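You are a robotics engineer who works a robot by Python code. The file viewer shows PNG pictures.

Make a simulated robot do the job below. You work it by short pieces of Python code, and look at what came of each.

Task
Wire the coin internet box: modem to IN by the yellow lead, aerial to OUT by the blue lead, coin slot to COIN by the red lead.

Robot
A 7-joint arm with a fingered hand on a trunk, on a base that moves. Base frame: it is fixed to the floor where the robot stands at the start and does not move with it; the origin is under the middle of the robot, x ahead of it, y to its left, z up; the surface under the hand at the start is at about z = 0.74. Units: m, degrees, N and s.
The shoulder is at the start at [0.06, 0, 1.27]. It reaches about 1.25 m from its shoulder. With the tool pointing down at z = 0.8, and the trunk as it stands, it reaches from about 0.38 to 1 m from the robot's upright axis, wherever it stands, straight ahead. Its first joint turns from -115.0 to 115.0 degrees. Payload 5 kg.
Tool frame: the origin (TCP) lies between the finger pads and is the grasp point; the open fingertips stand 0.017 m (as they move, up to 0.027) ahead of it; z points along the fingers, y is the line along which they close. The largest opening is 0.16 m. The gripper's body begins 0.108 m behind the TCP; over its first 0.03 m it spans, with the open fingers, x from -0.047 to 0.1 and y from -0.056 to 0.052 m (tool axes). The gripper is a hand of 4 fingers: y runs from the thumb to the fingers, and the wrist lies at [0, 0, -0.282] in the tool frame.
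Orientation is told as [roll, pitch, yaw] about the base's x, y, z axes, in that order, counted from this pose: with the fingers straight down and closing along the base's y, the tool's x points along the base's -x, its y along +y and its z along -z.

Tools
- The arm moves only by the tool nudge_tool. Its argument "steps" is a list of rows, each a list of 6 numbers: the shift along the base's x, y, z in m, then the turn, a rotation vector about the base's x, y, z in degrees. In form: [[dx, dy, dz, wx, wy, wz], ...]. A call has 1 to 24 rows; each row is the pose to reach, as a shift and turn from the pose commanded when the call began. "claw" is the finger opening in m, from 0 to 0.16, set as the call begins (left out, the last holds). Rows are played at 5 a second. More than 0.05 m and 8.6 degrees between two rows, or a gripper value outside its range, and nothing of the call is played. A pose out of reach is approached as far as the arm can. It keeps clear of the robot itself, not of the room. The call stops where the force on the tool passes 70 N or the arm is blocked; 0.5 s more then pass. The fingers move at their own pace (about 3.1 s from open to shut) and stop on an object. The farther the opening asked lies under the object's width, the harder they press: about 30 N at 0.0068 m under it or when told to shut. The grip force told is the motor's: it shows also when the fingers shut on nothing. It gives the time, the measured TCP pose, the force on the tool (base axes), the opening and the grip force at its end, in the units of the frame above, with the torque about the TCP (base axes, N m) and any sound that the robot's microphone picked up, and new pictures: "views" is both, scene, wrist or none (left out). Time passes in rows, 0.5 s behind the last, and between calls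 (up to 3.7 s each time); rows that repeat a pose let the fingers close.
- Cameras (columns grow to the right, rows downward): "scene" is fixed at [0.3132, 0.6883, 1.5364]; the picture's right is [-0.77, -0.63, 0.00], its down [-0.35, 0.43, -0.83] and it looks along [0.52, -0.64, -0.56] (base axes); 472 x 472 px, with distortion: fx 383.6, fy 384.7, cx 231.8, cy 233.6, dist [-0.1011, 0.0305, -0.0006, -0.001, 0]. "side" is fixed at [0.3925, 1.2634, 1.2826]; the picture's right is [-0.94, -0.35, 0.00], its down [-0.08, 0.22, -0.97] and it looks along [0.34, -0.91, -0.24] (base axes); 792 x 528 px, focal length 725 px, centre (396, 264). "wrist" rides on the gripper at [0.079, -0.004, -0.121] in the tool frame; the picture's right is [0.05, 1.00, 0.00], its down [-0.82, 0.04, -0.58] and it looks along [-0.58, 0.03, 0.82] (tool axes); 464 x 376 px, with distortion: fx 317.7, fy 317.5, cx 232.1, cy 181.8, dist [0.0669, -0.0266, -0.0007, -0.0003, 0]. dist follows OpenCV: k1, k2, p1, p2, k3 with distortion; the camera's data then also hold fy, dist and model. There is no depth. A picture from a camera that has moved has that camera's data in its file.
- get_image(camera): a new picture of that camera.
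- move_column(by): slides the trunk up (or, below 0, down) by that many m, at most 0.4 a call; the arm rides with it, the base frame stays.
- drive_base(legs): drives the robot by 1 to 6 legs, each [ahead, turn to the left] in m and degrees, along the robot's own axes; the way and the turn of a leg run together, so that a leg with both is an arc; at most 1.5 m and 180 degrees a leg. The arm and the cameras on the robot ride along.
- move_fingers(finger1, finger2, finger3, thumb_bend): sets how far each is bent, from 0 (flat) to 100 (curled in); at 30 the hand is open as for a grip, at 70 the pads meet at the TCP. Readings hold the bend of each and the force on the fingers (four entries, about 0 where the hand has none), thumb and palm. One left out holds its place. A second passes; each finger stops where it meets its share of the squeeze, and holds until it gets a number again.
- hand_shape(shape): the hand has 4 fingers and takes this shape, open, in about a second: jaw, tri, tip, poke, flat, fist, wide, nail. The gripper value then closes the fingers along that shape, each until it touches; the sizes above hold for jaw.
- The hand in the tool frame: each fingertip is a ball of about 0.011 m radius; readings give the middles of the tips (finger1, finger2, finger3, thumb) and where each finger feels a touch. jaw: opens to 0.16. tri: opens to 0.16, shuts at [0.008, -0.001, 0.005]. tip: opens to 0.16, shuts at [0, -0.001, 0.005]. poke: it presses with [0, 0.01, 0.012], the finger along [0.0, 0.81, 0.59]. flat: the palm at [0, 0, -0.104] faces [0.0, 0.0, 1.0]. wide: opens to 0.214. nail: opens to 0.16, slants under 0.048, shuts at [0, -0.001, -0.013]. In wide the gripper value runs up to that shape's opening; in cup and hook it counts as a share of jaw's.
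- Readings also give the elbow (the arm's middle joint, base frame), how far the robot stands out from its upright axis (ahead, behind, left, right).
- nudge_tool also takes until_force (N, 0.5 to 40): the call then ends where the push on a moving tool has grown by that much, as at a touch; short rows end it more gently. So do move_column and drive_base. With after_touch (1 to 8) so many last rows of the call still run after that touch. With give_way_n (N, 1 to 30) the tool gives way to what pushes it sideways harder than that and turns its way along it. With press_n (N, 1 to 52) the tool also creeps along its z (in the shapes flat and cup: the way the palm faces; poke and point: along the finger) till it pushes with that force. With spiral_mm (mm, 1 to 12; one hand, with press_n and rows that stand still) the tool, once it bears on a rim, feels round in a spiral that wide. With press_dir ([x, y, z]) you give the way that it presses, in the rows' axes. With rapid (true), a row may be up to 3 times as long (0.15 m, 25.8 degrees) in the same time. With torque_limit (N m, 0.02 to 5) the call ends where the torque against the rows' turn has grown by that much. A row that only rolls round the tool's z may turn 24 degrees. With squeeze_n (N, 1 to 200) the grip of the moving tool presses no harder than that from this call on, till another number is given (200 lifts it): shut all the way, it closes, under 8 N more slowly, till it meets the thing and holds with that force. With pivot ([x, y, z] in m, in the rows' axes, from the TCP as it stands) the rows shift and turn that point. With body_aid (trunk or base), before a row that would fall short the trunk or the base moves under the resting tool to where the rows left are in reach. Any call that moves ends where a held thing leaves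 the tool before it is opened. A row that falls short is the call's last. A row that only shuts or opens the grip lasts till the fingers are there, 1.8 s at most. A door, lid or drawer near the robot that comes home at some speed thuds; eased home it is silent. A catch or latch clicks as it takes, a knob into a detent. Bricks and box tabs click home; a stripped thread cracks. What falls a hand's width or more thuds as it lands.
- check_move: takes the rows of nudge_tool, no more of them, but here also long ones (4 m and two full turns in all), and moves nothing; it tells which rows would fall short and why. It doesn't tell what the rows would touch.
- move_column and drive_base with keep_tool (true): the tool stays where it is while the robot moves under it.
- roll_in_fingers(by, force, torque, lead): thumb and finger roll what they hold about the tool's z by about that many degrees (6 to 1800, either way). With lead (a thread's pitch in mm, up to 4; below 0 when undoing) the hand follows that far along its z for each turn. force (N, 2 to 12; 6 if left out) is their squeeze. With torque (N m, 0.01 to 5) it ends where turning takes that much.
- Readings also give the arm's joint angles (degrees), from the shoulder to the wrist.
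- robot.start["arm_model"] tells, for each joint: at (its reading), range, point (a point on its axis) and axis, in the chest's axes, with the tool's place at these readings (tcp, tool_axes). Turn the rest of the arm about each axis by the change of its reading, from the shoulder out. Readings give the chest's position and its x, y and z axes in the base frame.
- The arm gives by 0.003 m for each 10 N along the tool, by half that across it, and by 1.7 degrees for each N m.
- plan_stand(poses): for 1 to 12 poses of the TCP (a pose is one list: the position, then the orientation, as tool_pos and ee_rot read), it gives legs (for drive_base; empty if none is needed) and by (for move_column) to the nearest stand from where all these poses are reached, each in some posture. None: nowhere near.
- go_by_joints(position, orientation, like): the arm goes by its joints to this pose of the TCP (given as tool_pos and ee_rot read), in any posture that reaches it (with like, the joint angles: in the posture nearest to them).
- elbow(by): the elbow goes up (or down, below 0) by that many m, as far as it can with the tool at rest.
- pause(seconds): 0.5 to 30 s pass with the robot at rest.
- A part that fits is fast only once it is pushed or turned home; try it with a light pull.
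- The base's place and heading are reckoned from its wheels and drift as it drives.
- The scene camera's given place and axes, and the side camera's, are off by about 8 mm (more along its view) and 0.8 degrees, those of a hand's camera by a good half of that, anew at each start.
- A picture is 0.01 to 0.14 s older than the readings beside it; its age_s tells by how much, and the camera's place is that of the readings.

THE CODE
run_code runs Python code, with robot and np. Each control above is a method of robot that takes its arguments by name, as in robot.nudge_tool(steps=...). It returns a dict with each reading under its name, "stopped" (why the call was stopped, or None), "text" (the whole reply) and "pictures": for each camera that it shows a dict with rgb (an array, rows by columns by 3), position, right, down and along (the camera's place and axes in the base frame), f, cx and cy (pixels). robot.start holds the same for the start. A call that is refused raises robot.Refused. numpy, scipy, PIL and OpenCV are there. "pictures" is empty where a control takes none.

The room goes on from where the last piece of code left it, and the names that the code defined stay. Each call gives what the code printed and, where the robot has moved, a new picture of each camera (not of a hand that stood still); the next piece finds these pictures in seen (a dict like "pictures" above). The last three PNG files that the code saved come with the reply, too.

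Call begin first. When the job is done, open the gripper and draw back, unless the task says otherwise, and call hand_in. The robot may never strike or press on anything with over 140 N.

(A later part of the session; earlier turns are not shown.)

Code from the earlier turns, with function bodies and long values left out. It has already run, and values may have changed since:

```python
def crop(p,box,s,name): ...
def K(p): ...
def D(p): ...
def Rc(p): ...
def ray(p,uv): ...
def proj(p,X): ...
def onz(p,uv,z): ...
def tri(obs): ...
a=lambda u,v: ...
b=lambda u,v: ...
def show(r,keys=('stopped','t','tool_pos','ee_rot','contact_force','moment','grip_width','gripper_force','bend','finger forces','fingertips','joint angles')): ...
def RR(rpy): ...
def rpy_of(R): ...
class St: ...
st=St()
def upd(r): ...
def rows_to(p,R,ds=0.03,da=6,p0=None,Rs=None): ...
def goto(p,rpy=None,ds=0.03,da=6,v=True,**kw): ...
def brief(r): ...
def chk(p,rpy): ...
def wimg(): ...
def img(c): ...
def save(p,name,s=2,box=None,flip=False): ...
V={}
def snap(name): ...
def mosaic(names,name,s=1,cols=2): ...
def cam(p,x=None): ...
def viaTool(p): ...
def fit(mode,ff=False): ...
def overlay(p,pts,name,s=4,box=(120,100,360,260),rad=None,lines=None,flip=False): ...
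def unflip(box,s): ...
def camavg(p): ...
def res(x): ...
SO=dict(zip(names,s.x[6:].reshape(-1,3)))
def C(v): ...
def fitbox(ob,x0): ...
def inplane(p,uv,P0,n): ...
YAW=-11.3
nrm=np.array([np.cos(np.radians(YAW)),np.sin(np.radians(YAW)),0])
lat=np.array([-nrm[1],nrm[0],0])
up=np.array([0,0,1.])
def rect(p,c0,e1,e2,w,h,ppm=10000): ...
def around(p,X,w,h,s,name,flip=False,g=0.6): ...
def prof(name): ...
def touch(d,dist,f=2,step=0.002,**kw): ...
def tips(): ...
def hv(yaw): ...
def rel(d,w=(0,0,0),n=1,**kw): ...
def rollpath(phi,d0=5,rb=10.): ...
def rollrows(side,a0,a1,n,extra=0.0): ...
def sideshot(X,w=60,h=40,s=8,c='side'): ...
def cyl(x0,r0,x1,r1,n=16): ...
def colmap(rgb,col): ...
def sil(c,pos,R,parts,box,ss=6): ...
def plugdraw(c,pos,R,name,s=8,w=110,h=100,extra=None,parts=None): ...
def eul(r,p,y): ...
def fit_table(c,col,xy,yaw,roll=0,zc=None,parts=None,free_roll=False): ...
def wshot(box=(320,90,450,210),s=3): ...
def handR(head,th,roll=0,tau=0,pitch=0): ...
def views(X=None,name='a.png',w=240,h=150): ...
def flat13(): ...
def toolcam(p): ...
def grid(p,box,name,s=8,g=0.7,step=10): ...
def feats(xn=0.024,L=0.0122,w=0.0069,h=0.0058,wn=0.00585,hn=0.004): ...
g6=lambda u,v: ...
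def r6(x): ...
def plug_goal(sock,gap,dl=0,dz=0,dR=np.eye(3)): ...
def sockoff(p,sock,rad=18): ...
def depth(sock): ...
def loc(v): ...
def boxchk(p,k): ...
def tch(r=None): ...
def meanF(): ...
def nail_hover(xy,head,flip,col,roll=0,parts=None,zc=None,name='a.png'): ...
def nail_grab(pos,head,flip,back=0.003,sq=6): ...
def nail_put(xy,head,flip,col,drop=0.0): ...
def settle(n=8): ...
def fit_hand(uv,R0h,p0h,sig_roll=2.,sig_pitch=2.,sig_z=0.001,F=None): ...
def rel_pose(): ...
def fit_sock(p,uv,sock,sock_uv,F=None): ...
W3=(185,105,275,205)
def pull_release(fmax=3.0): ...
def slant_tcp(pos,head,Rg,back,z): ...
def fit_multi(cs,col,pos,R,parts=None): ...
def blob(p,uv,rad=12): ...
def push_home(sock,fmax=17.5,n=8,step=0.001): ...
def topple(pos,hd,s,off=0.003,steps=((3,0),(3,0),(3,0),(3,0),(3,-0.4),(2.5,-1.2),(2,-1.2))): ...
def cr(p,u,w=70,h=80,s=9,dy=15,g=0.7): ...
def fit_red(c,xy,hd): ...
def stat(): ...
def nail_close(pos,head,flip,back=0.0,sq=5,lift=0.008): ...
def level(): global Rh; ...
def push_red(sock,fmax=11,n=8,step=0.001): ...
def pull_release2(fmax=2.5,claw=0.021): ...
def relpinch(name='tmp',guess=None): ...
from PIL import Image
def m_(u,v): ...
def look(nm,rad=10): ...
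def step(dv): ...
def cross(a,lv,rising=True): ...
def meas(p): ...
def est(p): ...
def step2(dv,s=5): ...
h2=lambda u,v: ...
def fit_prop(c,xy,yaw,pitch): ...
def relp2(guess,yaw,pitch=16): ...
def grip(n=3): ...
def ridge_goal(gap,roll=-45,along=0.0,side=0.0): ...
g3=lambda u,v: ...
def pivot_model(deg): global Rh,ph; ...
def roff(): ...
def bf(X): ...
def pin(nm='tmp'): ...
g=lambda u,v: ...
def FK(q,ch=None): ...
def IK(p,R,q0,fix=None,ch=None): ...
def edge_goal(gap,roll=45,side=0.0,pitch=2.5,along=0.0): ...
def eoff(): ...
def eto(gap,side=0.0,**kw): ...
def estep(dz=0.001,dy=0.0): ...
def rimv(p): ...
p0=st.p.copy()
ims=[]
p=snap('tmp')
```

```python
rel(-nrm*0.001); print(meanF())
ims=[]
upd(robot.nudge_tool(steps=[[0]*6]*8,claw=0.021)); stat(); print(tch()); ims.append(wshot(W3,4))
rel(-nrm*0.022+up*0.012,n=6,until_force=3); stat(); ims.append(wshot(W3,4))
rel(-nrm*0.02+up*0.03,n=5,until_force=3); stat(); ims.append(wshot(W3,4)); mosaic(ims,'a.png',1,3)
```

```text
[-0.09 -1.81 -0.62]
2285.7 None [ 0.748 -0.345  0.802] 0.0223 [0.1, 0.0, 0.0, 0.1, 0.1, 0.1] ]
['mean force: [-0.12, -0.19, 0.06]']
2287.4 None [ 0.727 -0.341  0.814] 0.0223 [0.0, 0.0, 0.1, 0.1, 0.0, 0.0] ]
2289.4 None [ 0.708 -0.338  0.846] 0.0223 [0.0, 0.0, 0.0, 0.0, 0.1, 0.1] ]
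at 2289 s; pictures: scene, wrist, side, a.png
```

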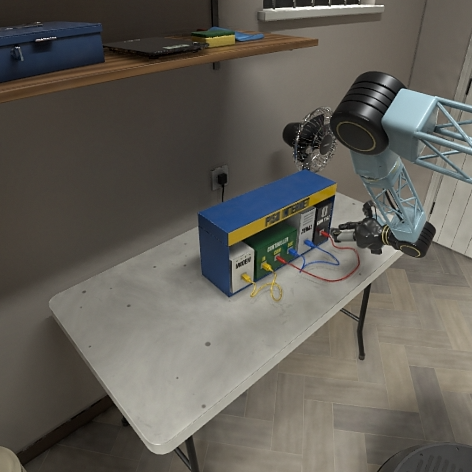

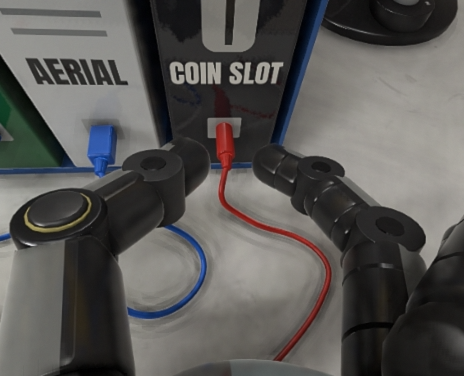

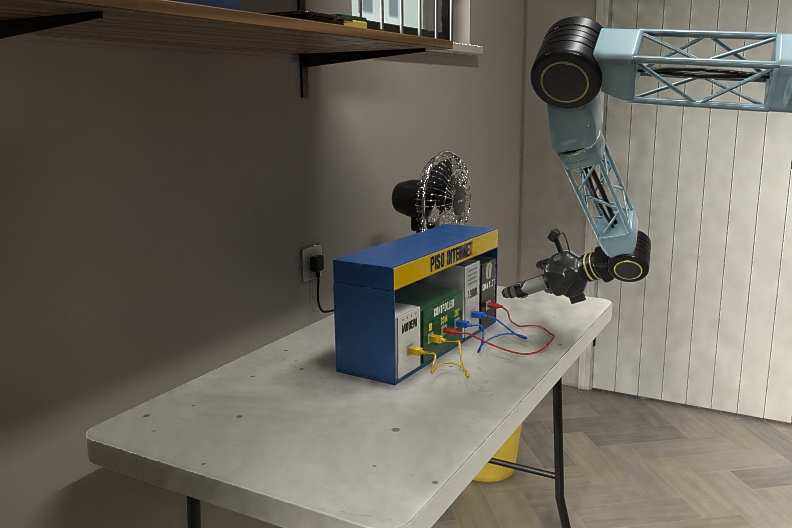

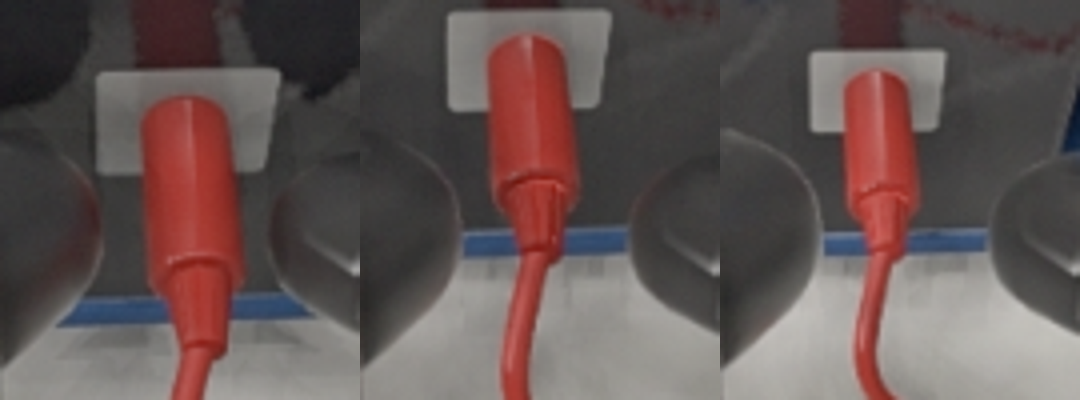

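```python
rel(-nrm*0.03+up*0.05,n=4,until_force=3); stat()
Rv=handR(YAW,45,0,0)
goto(SO['slot']-nrm*0.10+up*0.09,Rv,ds=0.015,da=4,v=False); upd(robot.nudge_tool(steps=[[0]*6]*6,claw=0.09)); stat(); print(np.round(st.r['joint angles']))
ims=[]
for k in ('slot','aerial','out','coin','in','modem'):
    pv=SO[k]-nrm*0.07+up*0.05
    txt=chk(pv,rpy_of(Rv))
    if 'every row is in reach' not in txt: print(k,txt); break
    r=goto(pv,Rv,ds=0.012,v=False,until_force=3); stat()
    if r['stopped']: break
    p=snap('fin_'+k); u,v=proj(C(p),SO[k])[0]; ims.append(cr(p,(u,v),90,100,4,12))
mosaic(ims,'a.png',1,3)
```

```text
2292.2 None [ 0.677 -0.33   0.895] 0.0223 [0.0, 0.0, 0.0, 0.0, 0.0, 0.0] ]
2296.4 None [ 0.675 -0.333  0.889] 0.0886 [0.0, 0.0, 0.1, 0.0, 0.1, 0.0] ]
[ -4.  68. -45. 121. -35. -62. 138.]
2298.8 None [ 0.704 -0.338  0.851] 0.0886 [0.0, 0.0, 0.0, 0.0, 0.0, 0.1] ]
2303.1 None [ 0.719 -0.257  0.847] 0.0886 [0.0, 0.0, 0.1, 0.0, 0.0, 0.0] ]
2307.2 None [ 0.736 -0.18   0.851] 0.0886 [0.0, 0.0, 0.0, 0.0, 0.1, 0.0] ]
2310.3 None [ 0.746 -0.123  0.848] 0.0886 [0.0, 0.0, 0.0, 0.0, 0.1, 0.0] ]
2313.6 None [ 0.758 -0.068  0.849] 0.0886 [0.1, 0.0, 0.1, 0.1, 0.0, 0.1] ]
2317.9 None [0.774 0.014 0.85 ] 0.0886 [0.1, 0.0, 0.1, 0.0, 0.1, 0.0] ]
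at 2318 s; pictures: scene, wrist, side, a.png
```

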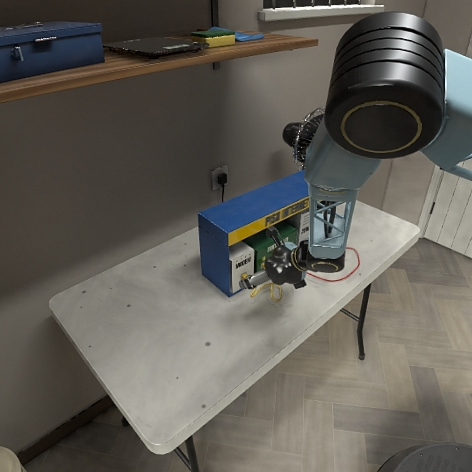

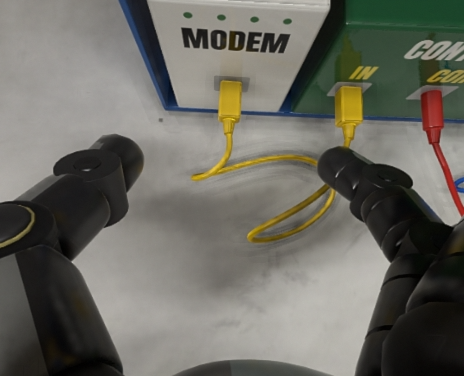

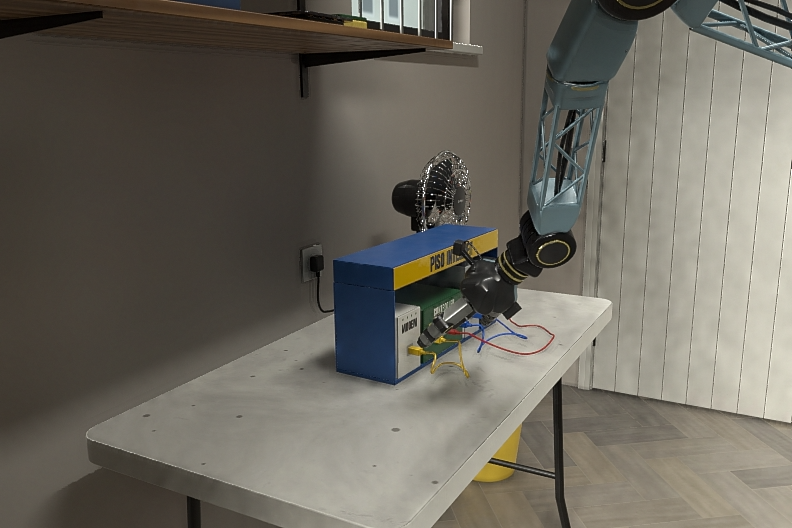

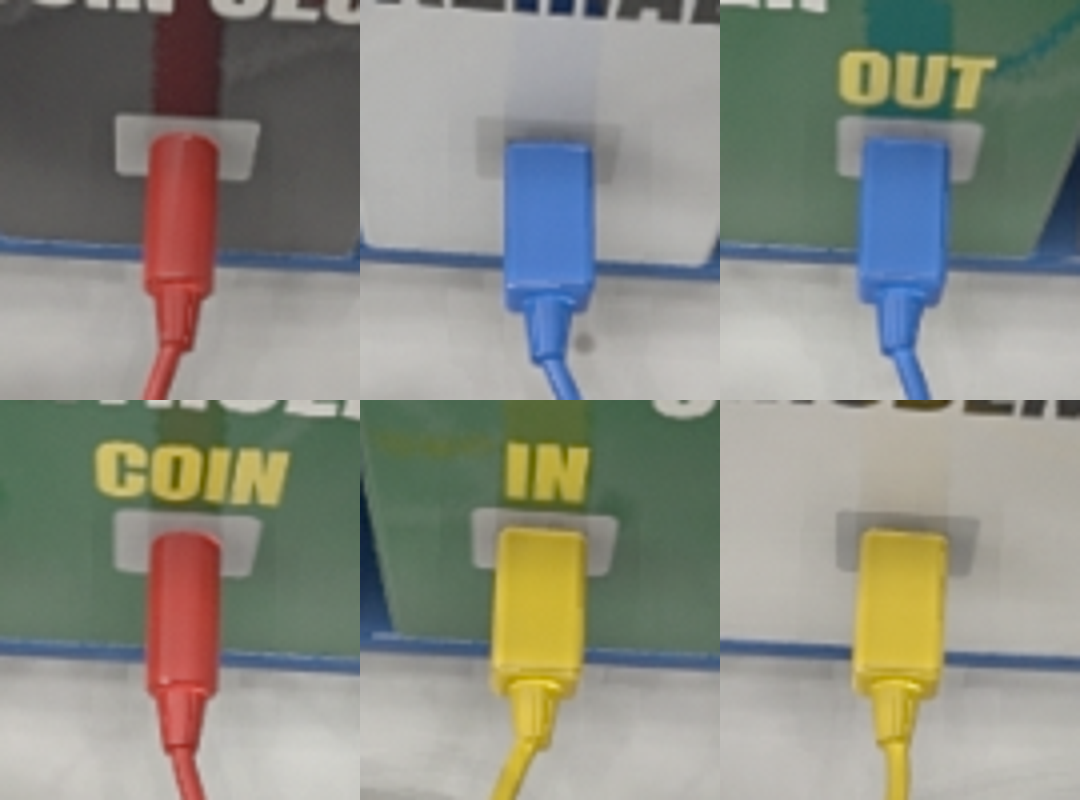

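```python
goto(st.p-nrm*0.10+up*0.10,None,ds=0.02,v=False); stat()
ims=[]
for k in ('slot','coin','aerial','out','in','modem'):
    p=V['fin_'+k]; c=C(p); u,v=proj(c,SO[k])[0]; u=int(round(u)); v=int(round(v)); f=p['rgb'].astype(float)
    ims.append(cr(p,(u,v),50,60,9,8))
    # plate top edge (left and right of the plug) and the plug's shoulder edge
    def edge(pr,v0):
        d=np.linalg.norm(np.diff(pr,axis=0),axis=1); i=int(np.argmax(d)); a=max(0,i-1); w=d[a:i+2]; return v0+0.5+(w*np.arange(a,a+len(w))).sum()/w.sum()
    tl=edge(f[v-14:v-2,u-14:u-11].mean(1),v-14); tr=edge(f[v-14:v-2,u+14:u+17].mean(1),v-14)
    bl=edge(f[v+2:v+14,u-14:u-11].mean(1),v+2); br=edge(f[v+2:v+14,u+13:u+15].mean(1),v+2)
    top=(tl+tr)/2; v0=int(top)+2; sh=edge(f[v0:v0+9,u-1:u+4].mean(1),v0)
    X0=inplane(c,(u+1,(top+(bl+br)/2)/2),SO[k],nrm); Xs=inplane(c,(u+1,sh),X0+up*0.006,up)
    print(k,'top',round(top,2),'bottom',round((bl+br)/2,2),'shoulder',round(sh,2),'stands off mm',round(-(Xs-X0)@nrm*1000,2))
mosaic(ims,'a.png',1,3)
```

```text
2320.5 None [0.676 0.032 0.95 ] 0.0886 [0.1, 0.1, 0.0, 0.0, 0.0, 0.0] ]
slot top 78.02 bottom 92.94 shoulder 81.66 stands off mm 0.26
coin top 72.18 bottom 89.21 shoulder 78.48 stands off mm 1.5
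aerial top 72.57 bottom 87.91 shoulder 78.38 stands off mm 1.71
out top 75.58 bottom 92.3 shoulder 77.62 stands off mm -1.42
in top 75.44 bottom 90.56 shoulder 79.71 stands off mm 0.7
modem top 75.97 bottom 91.11 shoulder 80.54 stands off mm 0.89
at 2320 s; pictures: scene, wrist, side, a.png
```

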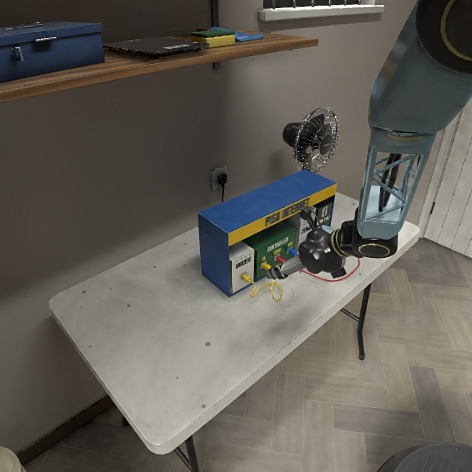

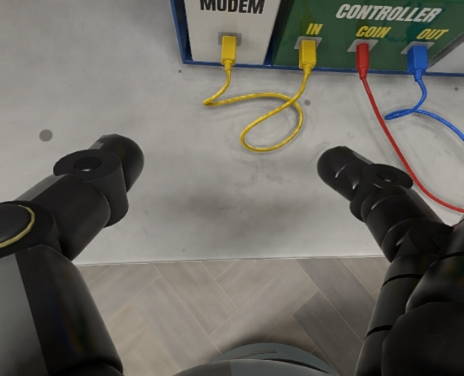

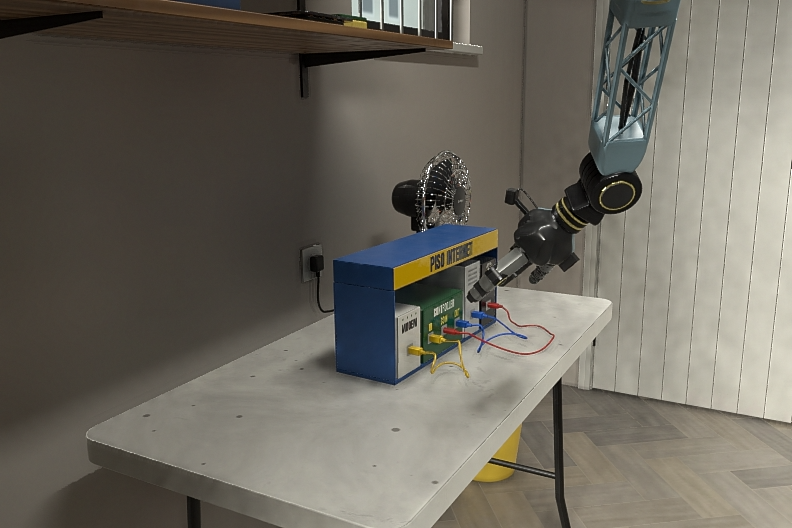

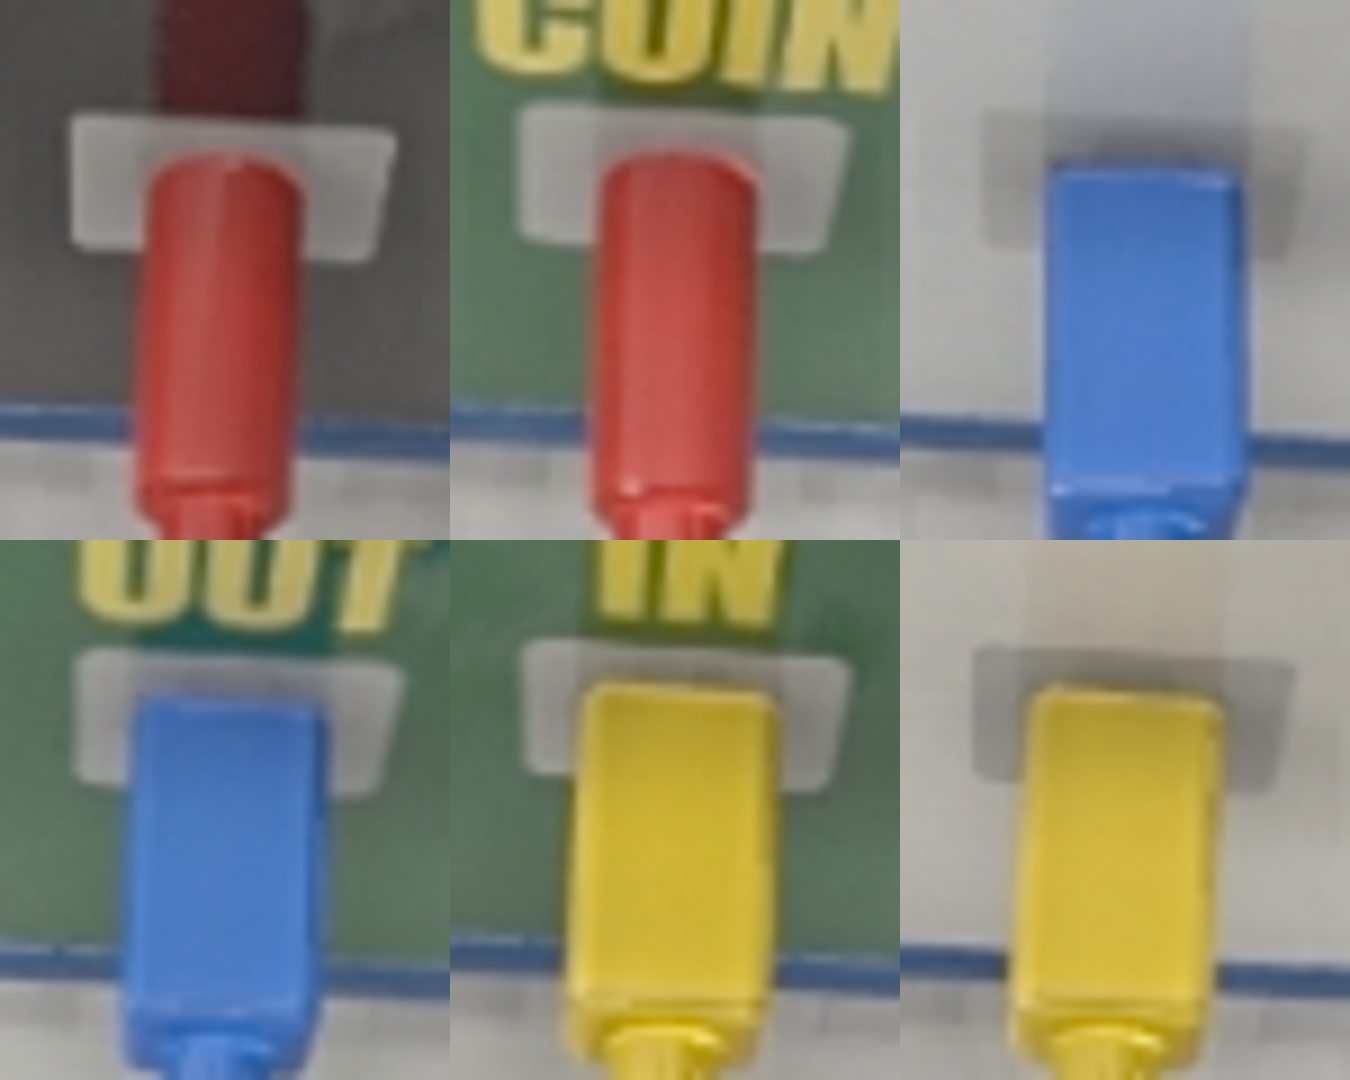

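```python
L=[]
for k,p in V.items():
    try:
        if 'tp' not in p: continue
        c=C(p); d=SO['coin']-c['position']; 
        if d@c['along']<=0: continue
        u,v=proj(c,SO['coin'])[0]; dist=np.linalg.norm(d)
        if 30<u<434 and 20<v<330 and dist<0.26: L.append((p['r']['t'],k,round(dist,3),int(u),int(v),round(np.degrees(np.arcsin(-d[2]/dist)))))
    except Exception as e: pass
for l in sorted(L): print(l)
```

```text
(26.5, 's2', np.float64(0.245), 316, 179, 24)
(28.1, 's3', np.float64(0.236), 233, 174, 25)
(29.6, 's4', np.float64(0.242), 126, 172, 24)
(39.8, 's8', np.float64(0.231), 227, 150, 8)
(59.2, 'p2', np.float64(0.21), 431, 289, 34)
(465.1, 'l1', np.float64(0.224), 326, 95, 38)
(466.4, 'l2', np.float64(0.217), 330, 114, 41)
(468.0, 'l3', np.float64(0.21), 334, 131, 42)
(471.2, 'l4', np.float64(0.205), 335, 140, 44)
(473.8, 'l5', np.float64(0.204), 338, 140, 43)
(476.1, 'l6', np.float64(0.204), 338, 139, 43)
(493.4, 'l7', np.float64(0.203), 338, 142, 45)
(497.2, 'l8', np.float64(0.203), 339, 143, 45)
(498.8, 'l9', np.float64(0.199), 344, 130, 43)
(512.6, 'l10', np.float64(0.195), 347, 135, 44)
(1001.1, 'v1', np.float64(0.231), 74, 73, 56)
(1202.9, 'i2', np.float64(0.187), 225, 129, 46)
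(1207.5, 'i3', np.float64(0.184), 225, 139, 48)
(1215.5, 'i4', np.float64(0.182), 225, 141, 48)
(2307.7, 'fin_out', np.float64(0.236), 147, 82, 61)
(2310.8, 'fin_coin', np.float64(0.228), 233, 84, 64)
(2314.1, 'fin_in', np.float64(0.237), 314, 90, 60)
at 2320 s; pictures: none, as the robot has not moved
```

```python
Rv2=handR(YAW,52,0,0); AV={}
upd(robot.nudge_tool(steps=[[0]*6]*5,claw=0.05))
for k in ('coin','slot'):
    goto(SO[k]-nrm*0.075+up*0.085,Rv2,ds=0.02,da=4,v=False)
    r=goto(SO[k]-nrm*0.04+up*0.036,Rv2,ds=0.008,v=False,until_force=2); stat()
    ps=[snap('av%d'%i) for i in range(5)]; p=dict(ps[-1]); p['rgb']=np.mean([q['rgb'] for q in ps],0).round().astype(np.uint8); V['av_'+k]=p
    goto(SO[k]-nrm*0.075+up*0.085,Rv2,ds=0.015,v=False)
ims=[]
for k in ('coin','slot'):
    p=V['av_'+k]; u,v=proj(C(p),SO[k])[0]; print(k,u,v,np.linalg.norm(C(p)['position']-SO[k])); ims.append(cr(p,(u,v),60,80,11,18))
mosaic(ims,'a.png',1,2)
```

```text
2327.8 None [ 0.775 -0.132  0.834] 0.0501 [0.0, 0.0, 0.0, 0.0, 0.0, 0.0] ]
2337.6 None [ 0.732 -0.344  0.836] 0.0501 [0.1, 0.1, 0.0, 0.0, 0.0, 0.0] ]
coin 228.05840418771766 129.10782369001421 0.20741400793487158
slot 228.76721191145083 127.98829430065217 0.2067026903092953
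at 2341 s; pictures: scene, wrist, side, a.png
```

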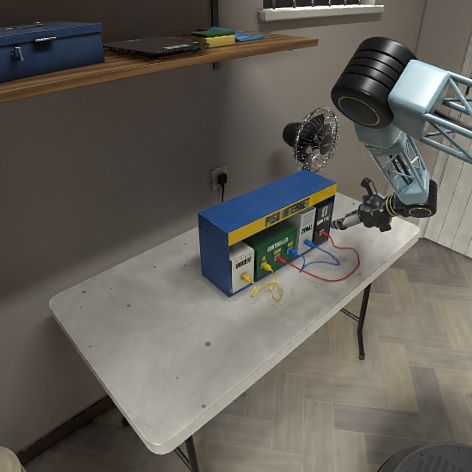

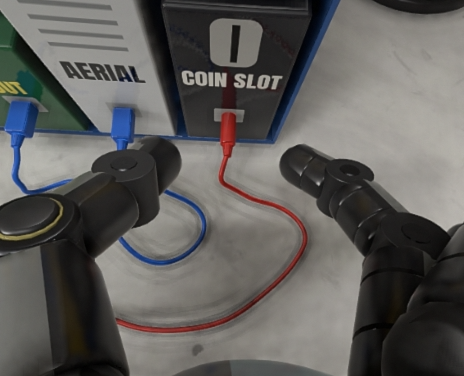

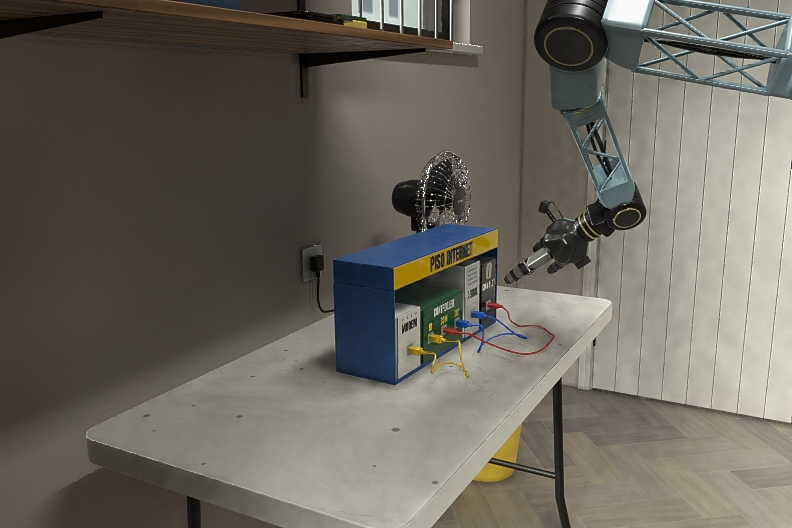

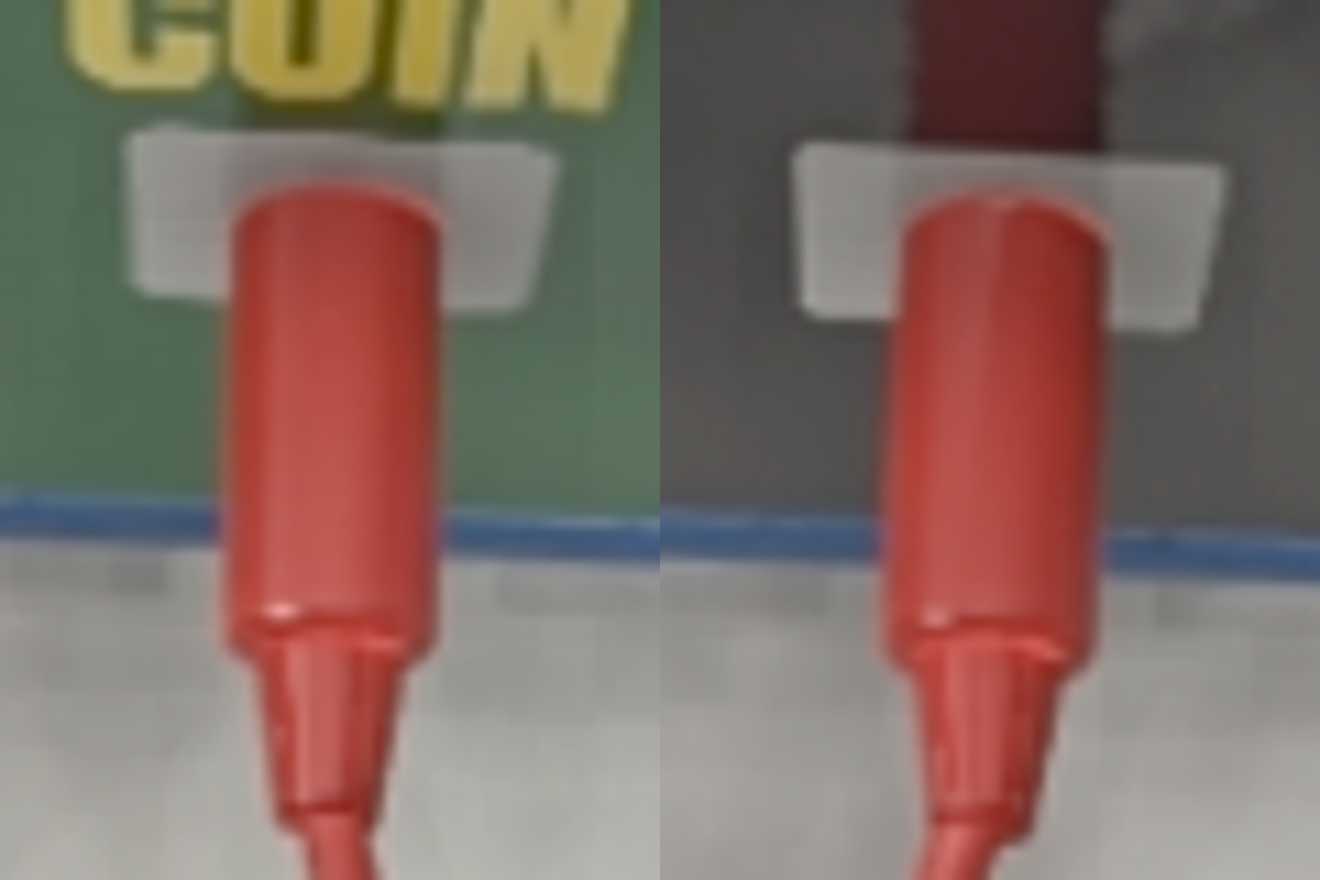

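```python
goto([0.58,-0.30,1.02],handR(YAW,45,0,0),ds=0.025,da=4,v=False); stat()
upd(robot.nudge_tool(steps=[[0]*6]*8,claw=0.16)); upd(robot.hand_shape(shape='jaw'))
goto([0.52,-0.22,1.08],None,ds=0.025,v=False); upd(robot.pause(seconds=5)); stat()
sd=robot.get_image(camera='side')['pictures']['side']; sc=robot.get_image(camera='scene')['pictures']['scene']
s0=robot.start['pictures']; print(list(s0.keys()))
Image.fromarray(np.hstack([s0['scene']['rgb'],sc['rgb']])).resize((1416,708),Image.BICUBIC).save('a.png')
Image.fromarray(sd['rgb'][200:410,300:620]).resize((1280,840),Image.BICUBIC).save('b.png')
```

```text
2343.4 None [ 0.582 -0.3    1.022] 0.0501 [0.0, 0.1, 0.0, 0.0, 0.0, 0.1] ]
2354.0 None [ 0.544 -0.252  1.056] 0.1596 [0.0, 0.1, 0.1, 0.0, 0.0, 0.1] ]
['scene', 'wrist', 'side']
at 2354 s; pictures: scene, wrist, side, a.png, b.png
```

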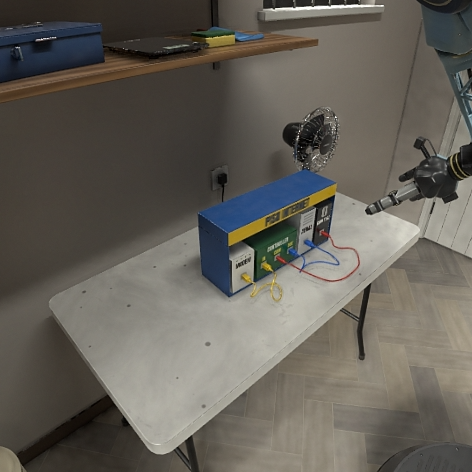

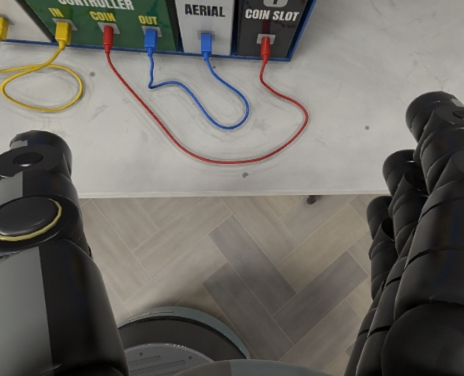

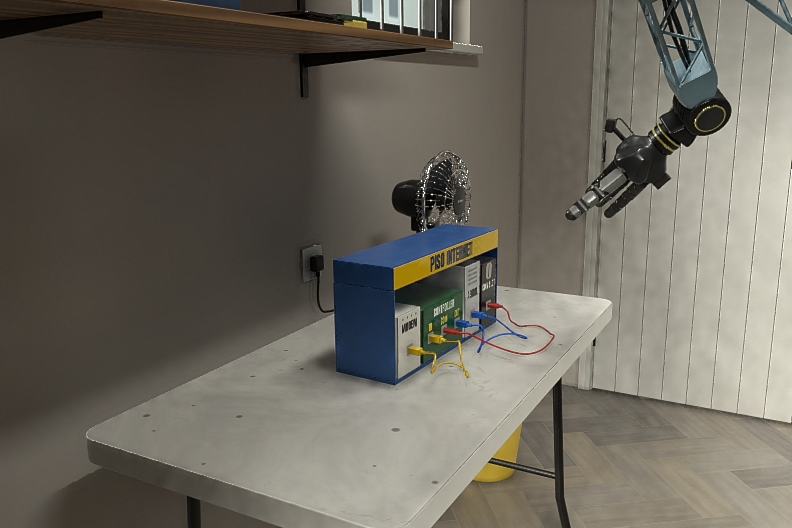

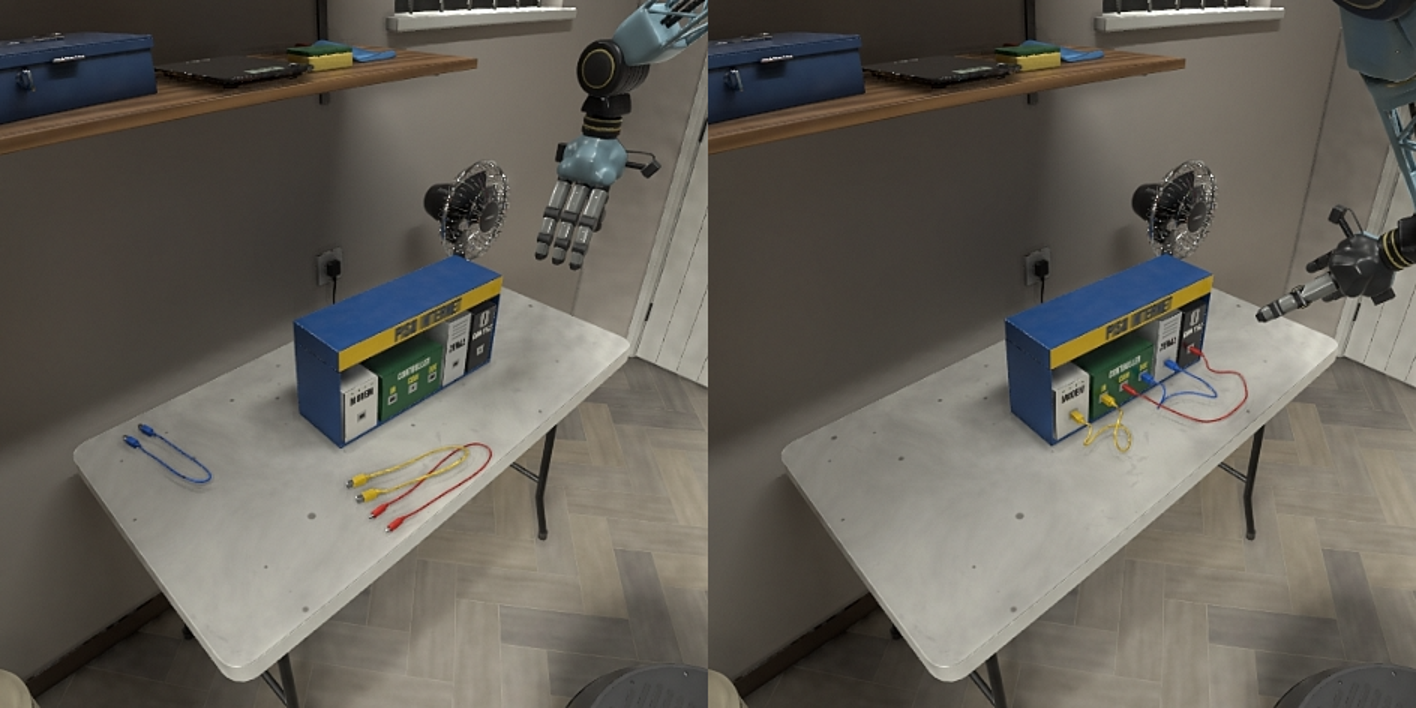

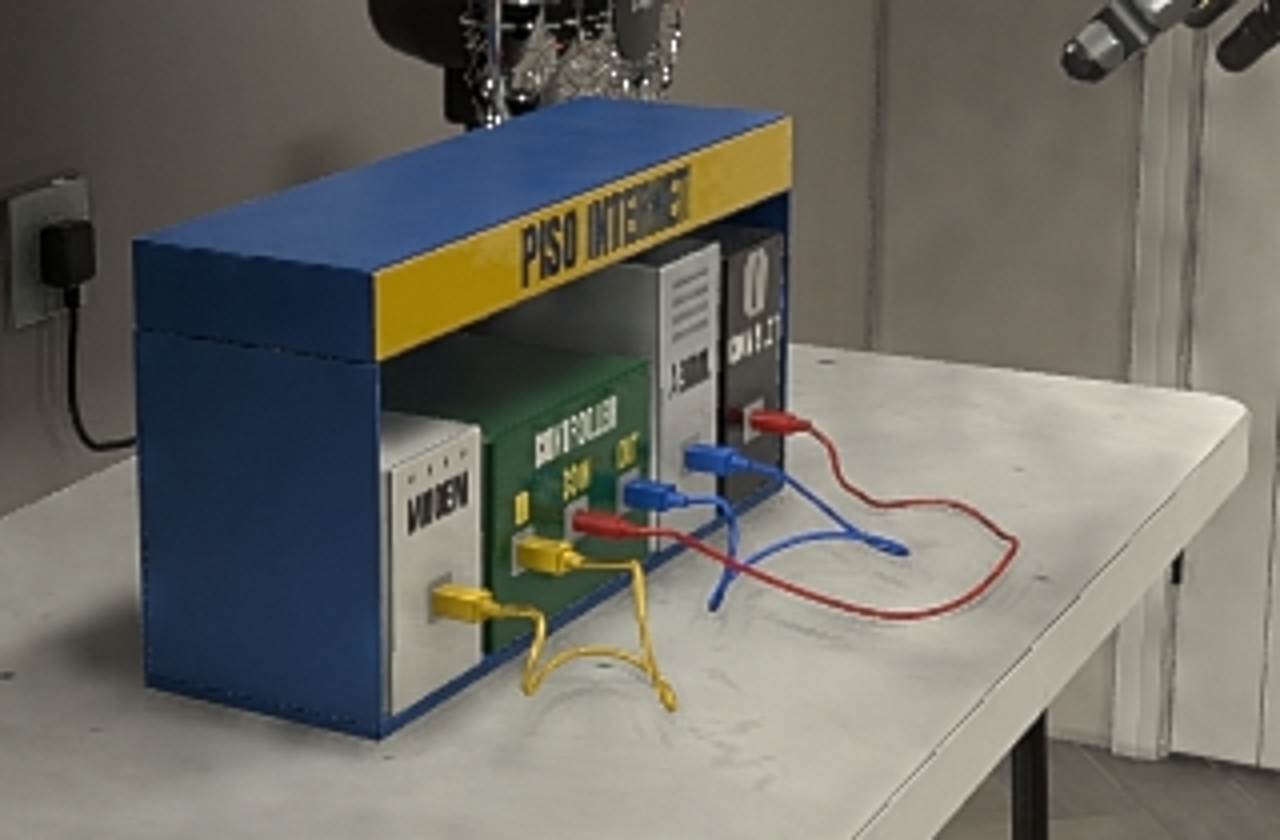

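Request:
hand_in()

```text
Handed in.
```

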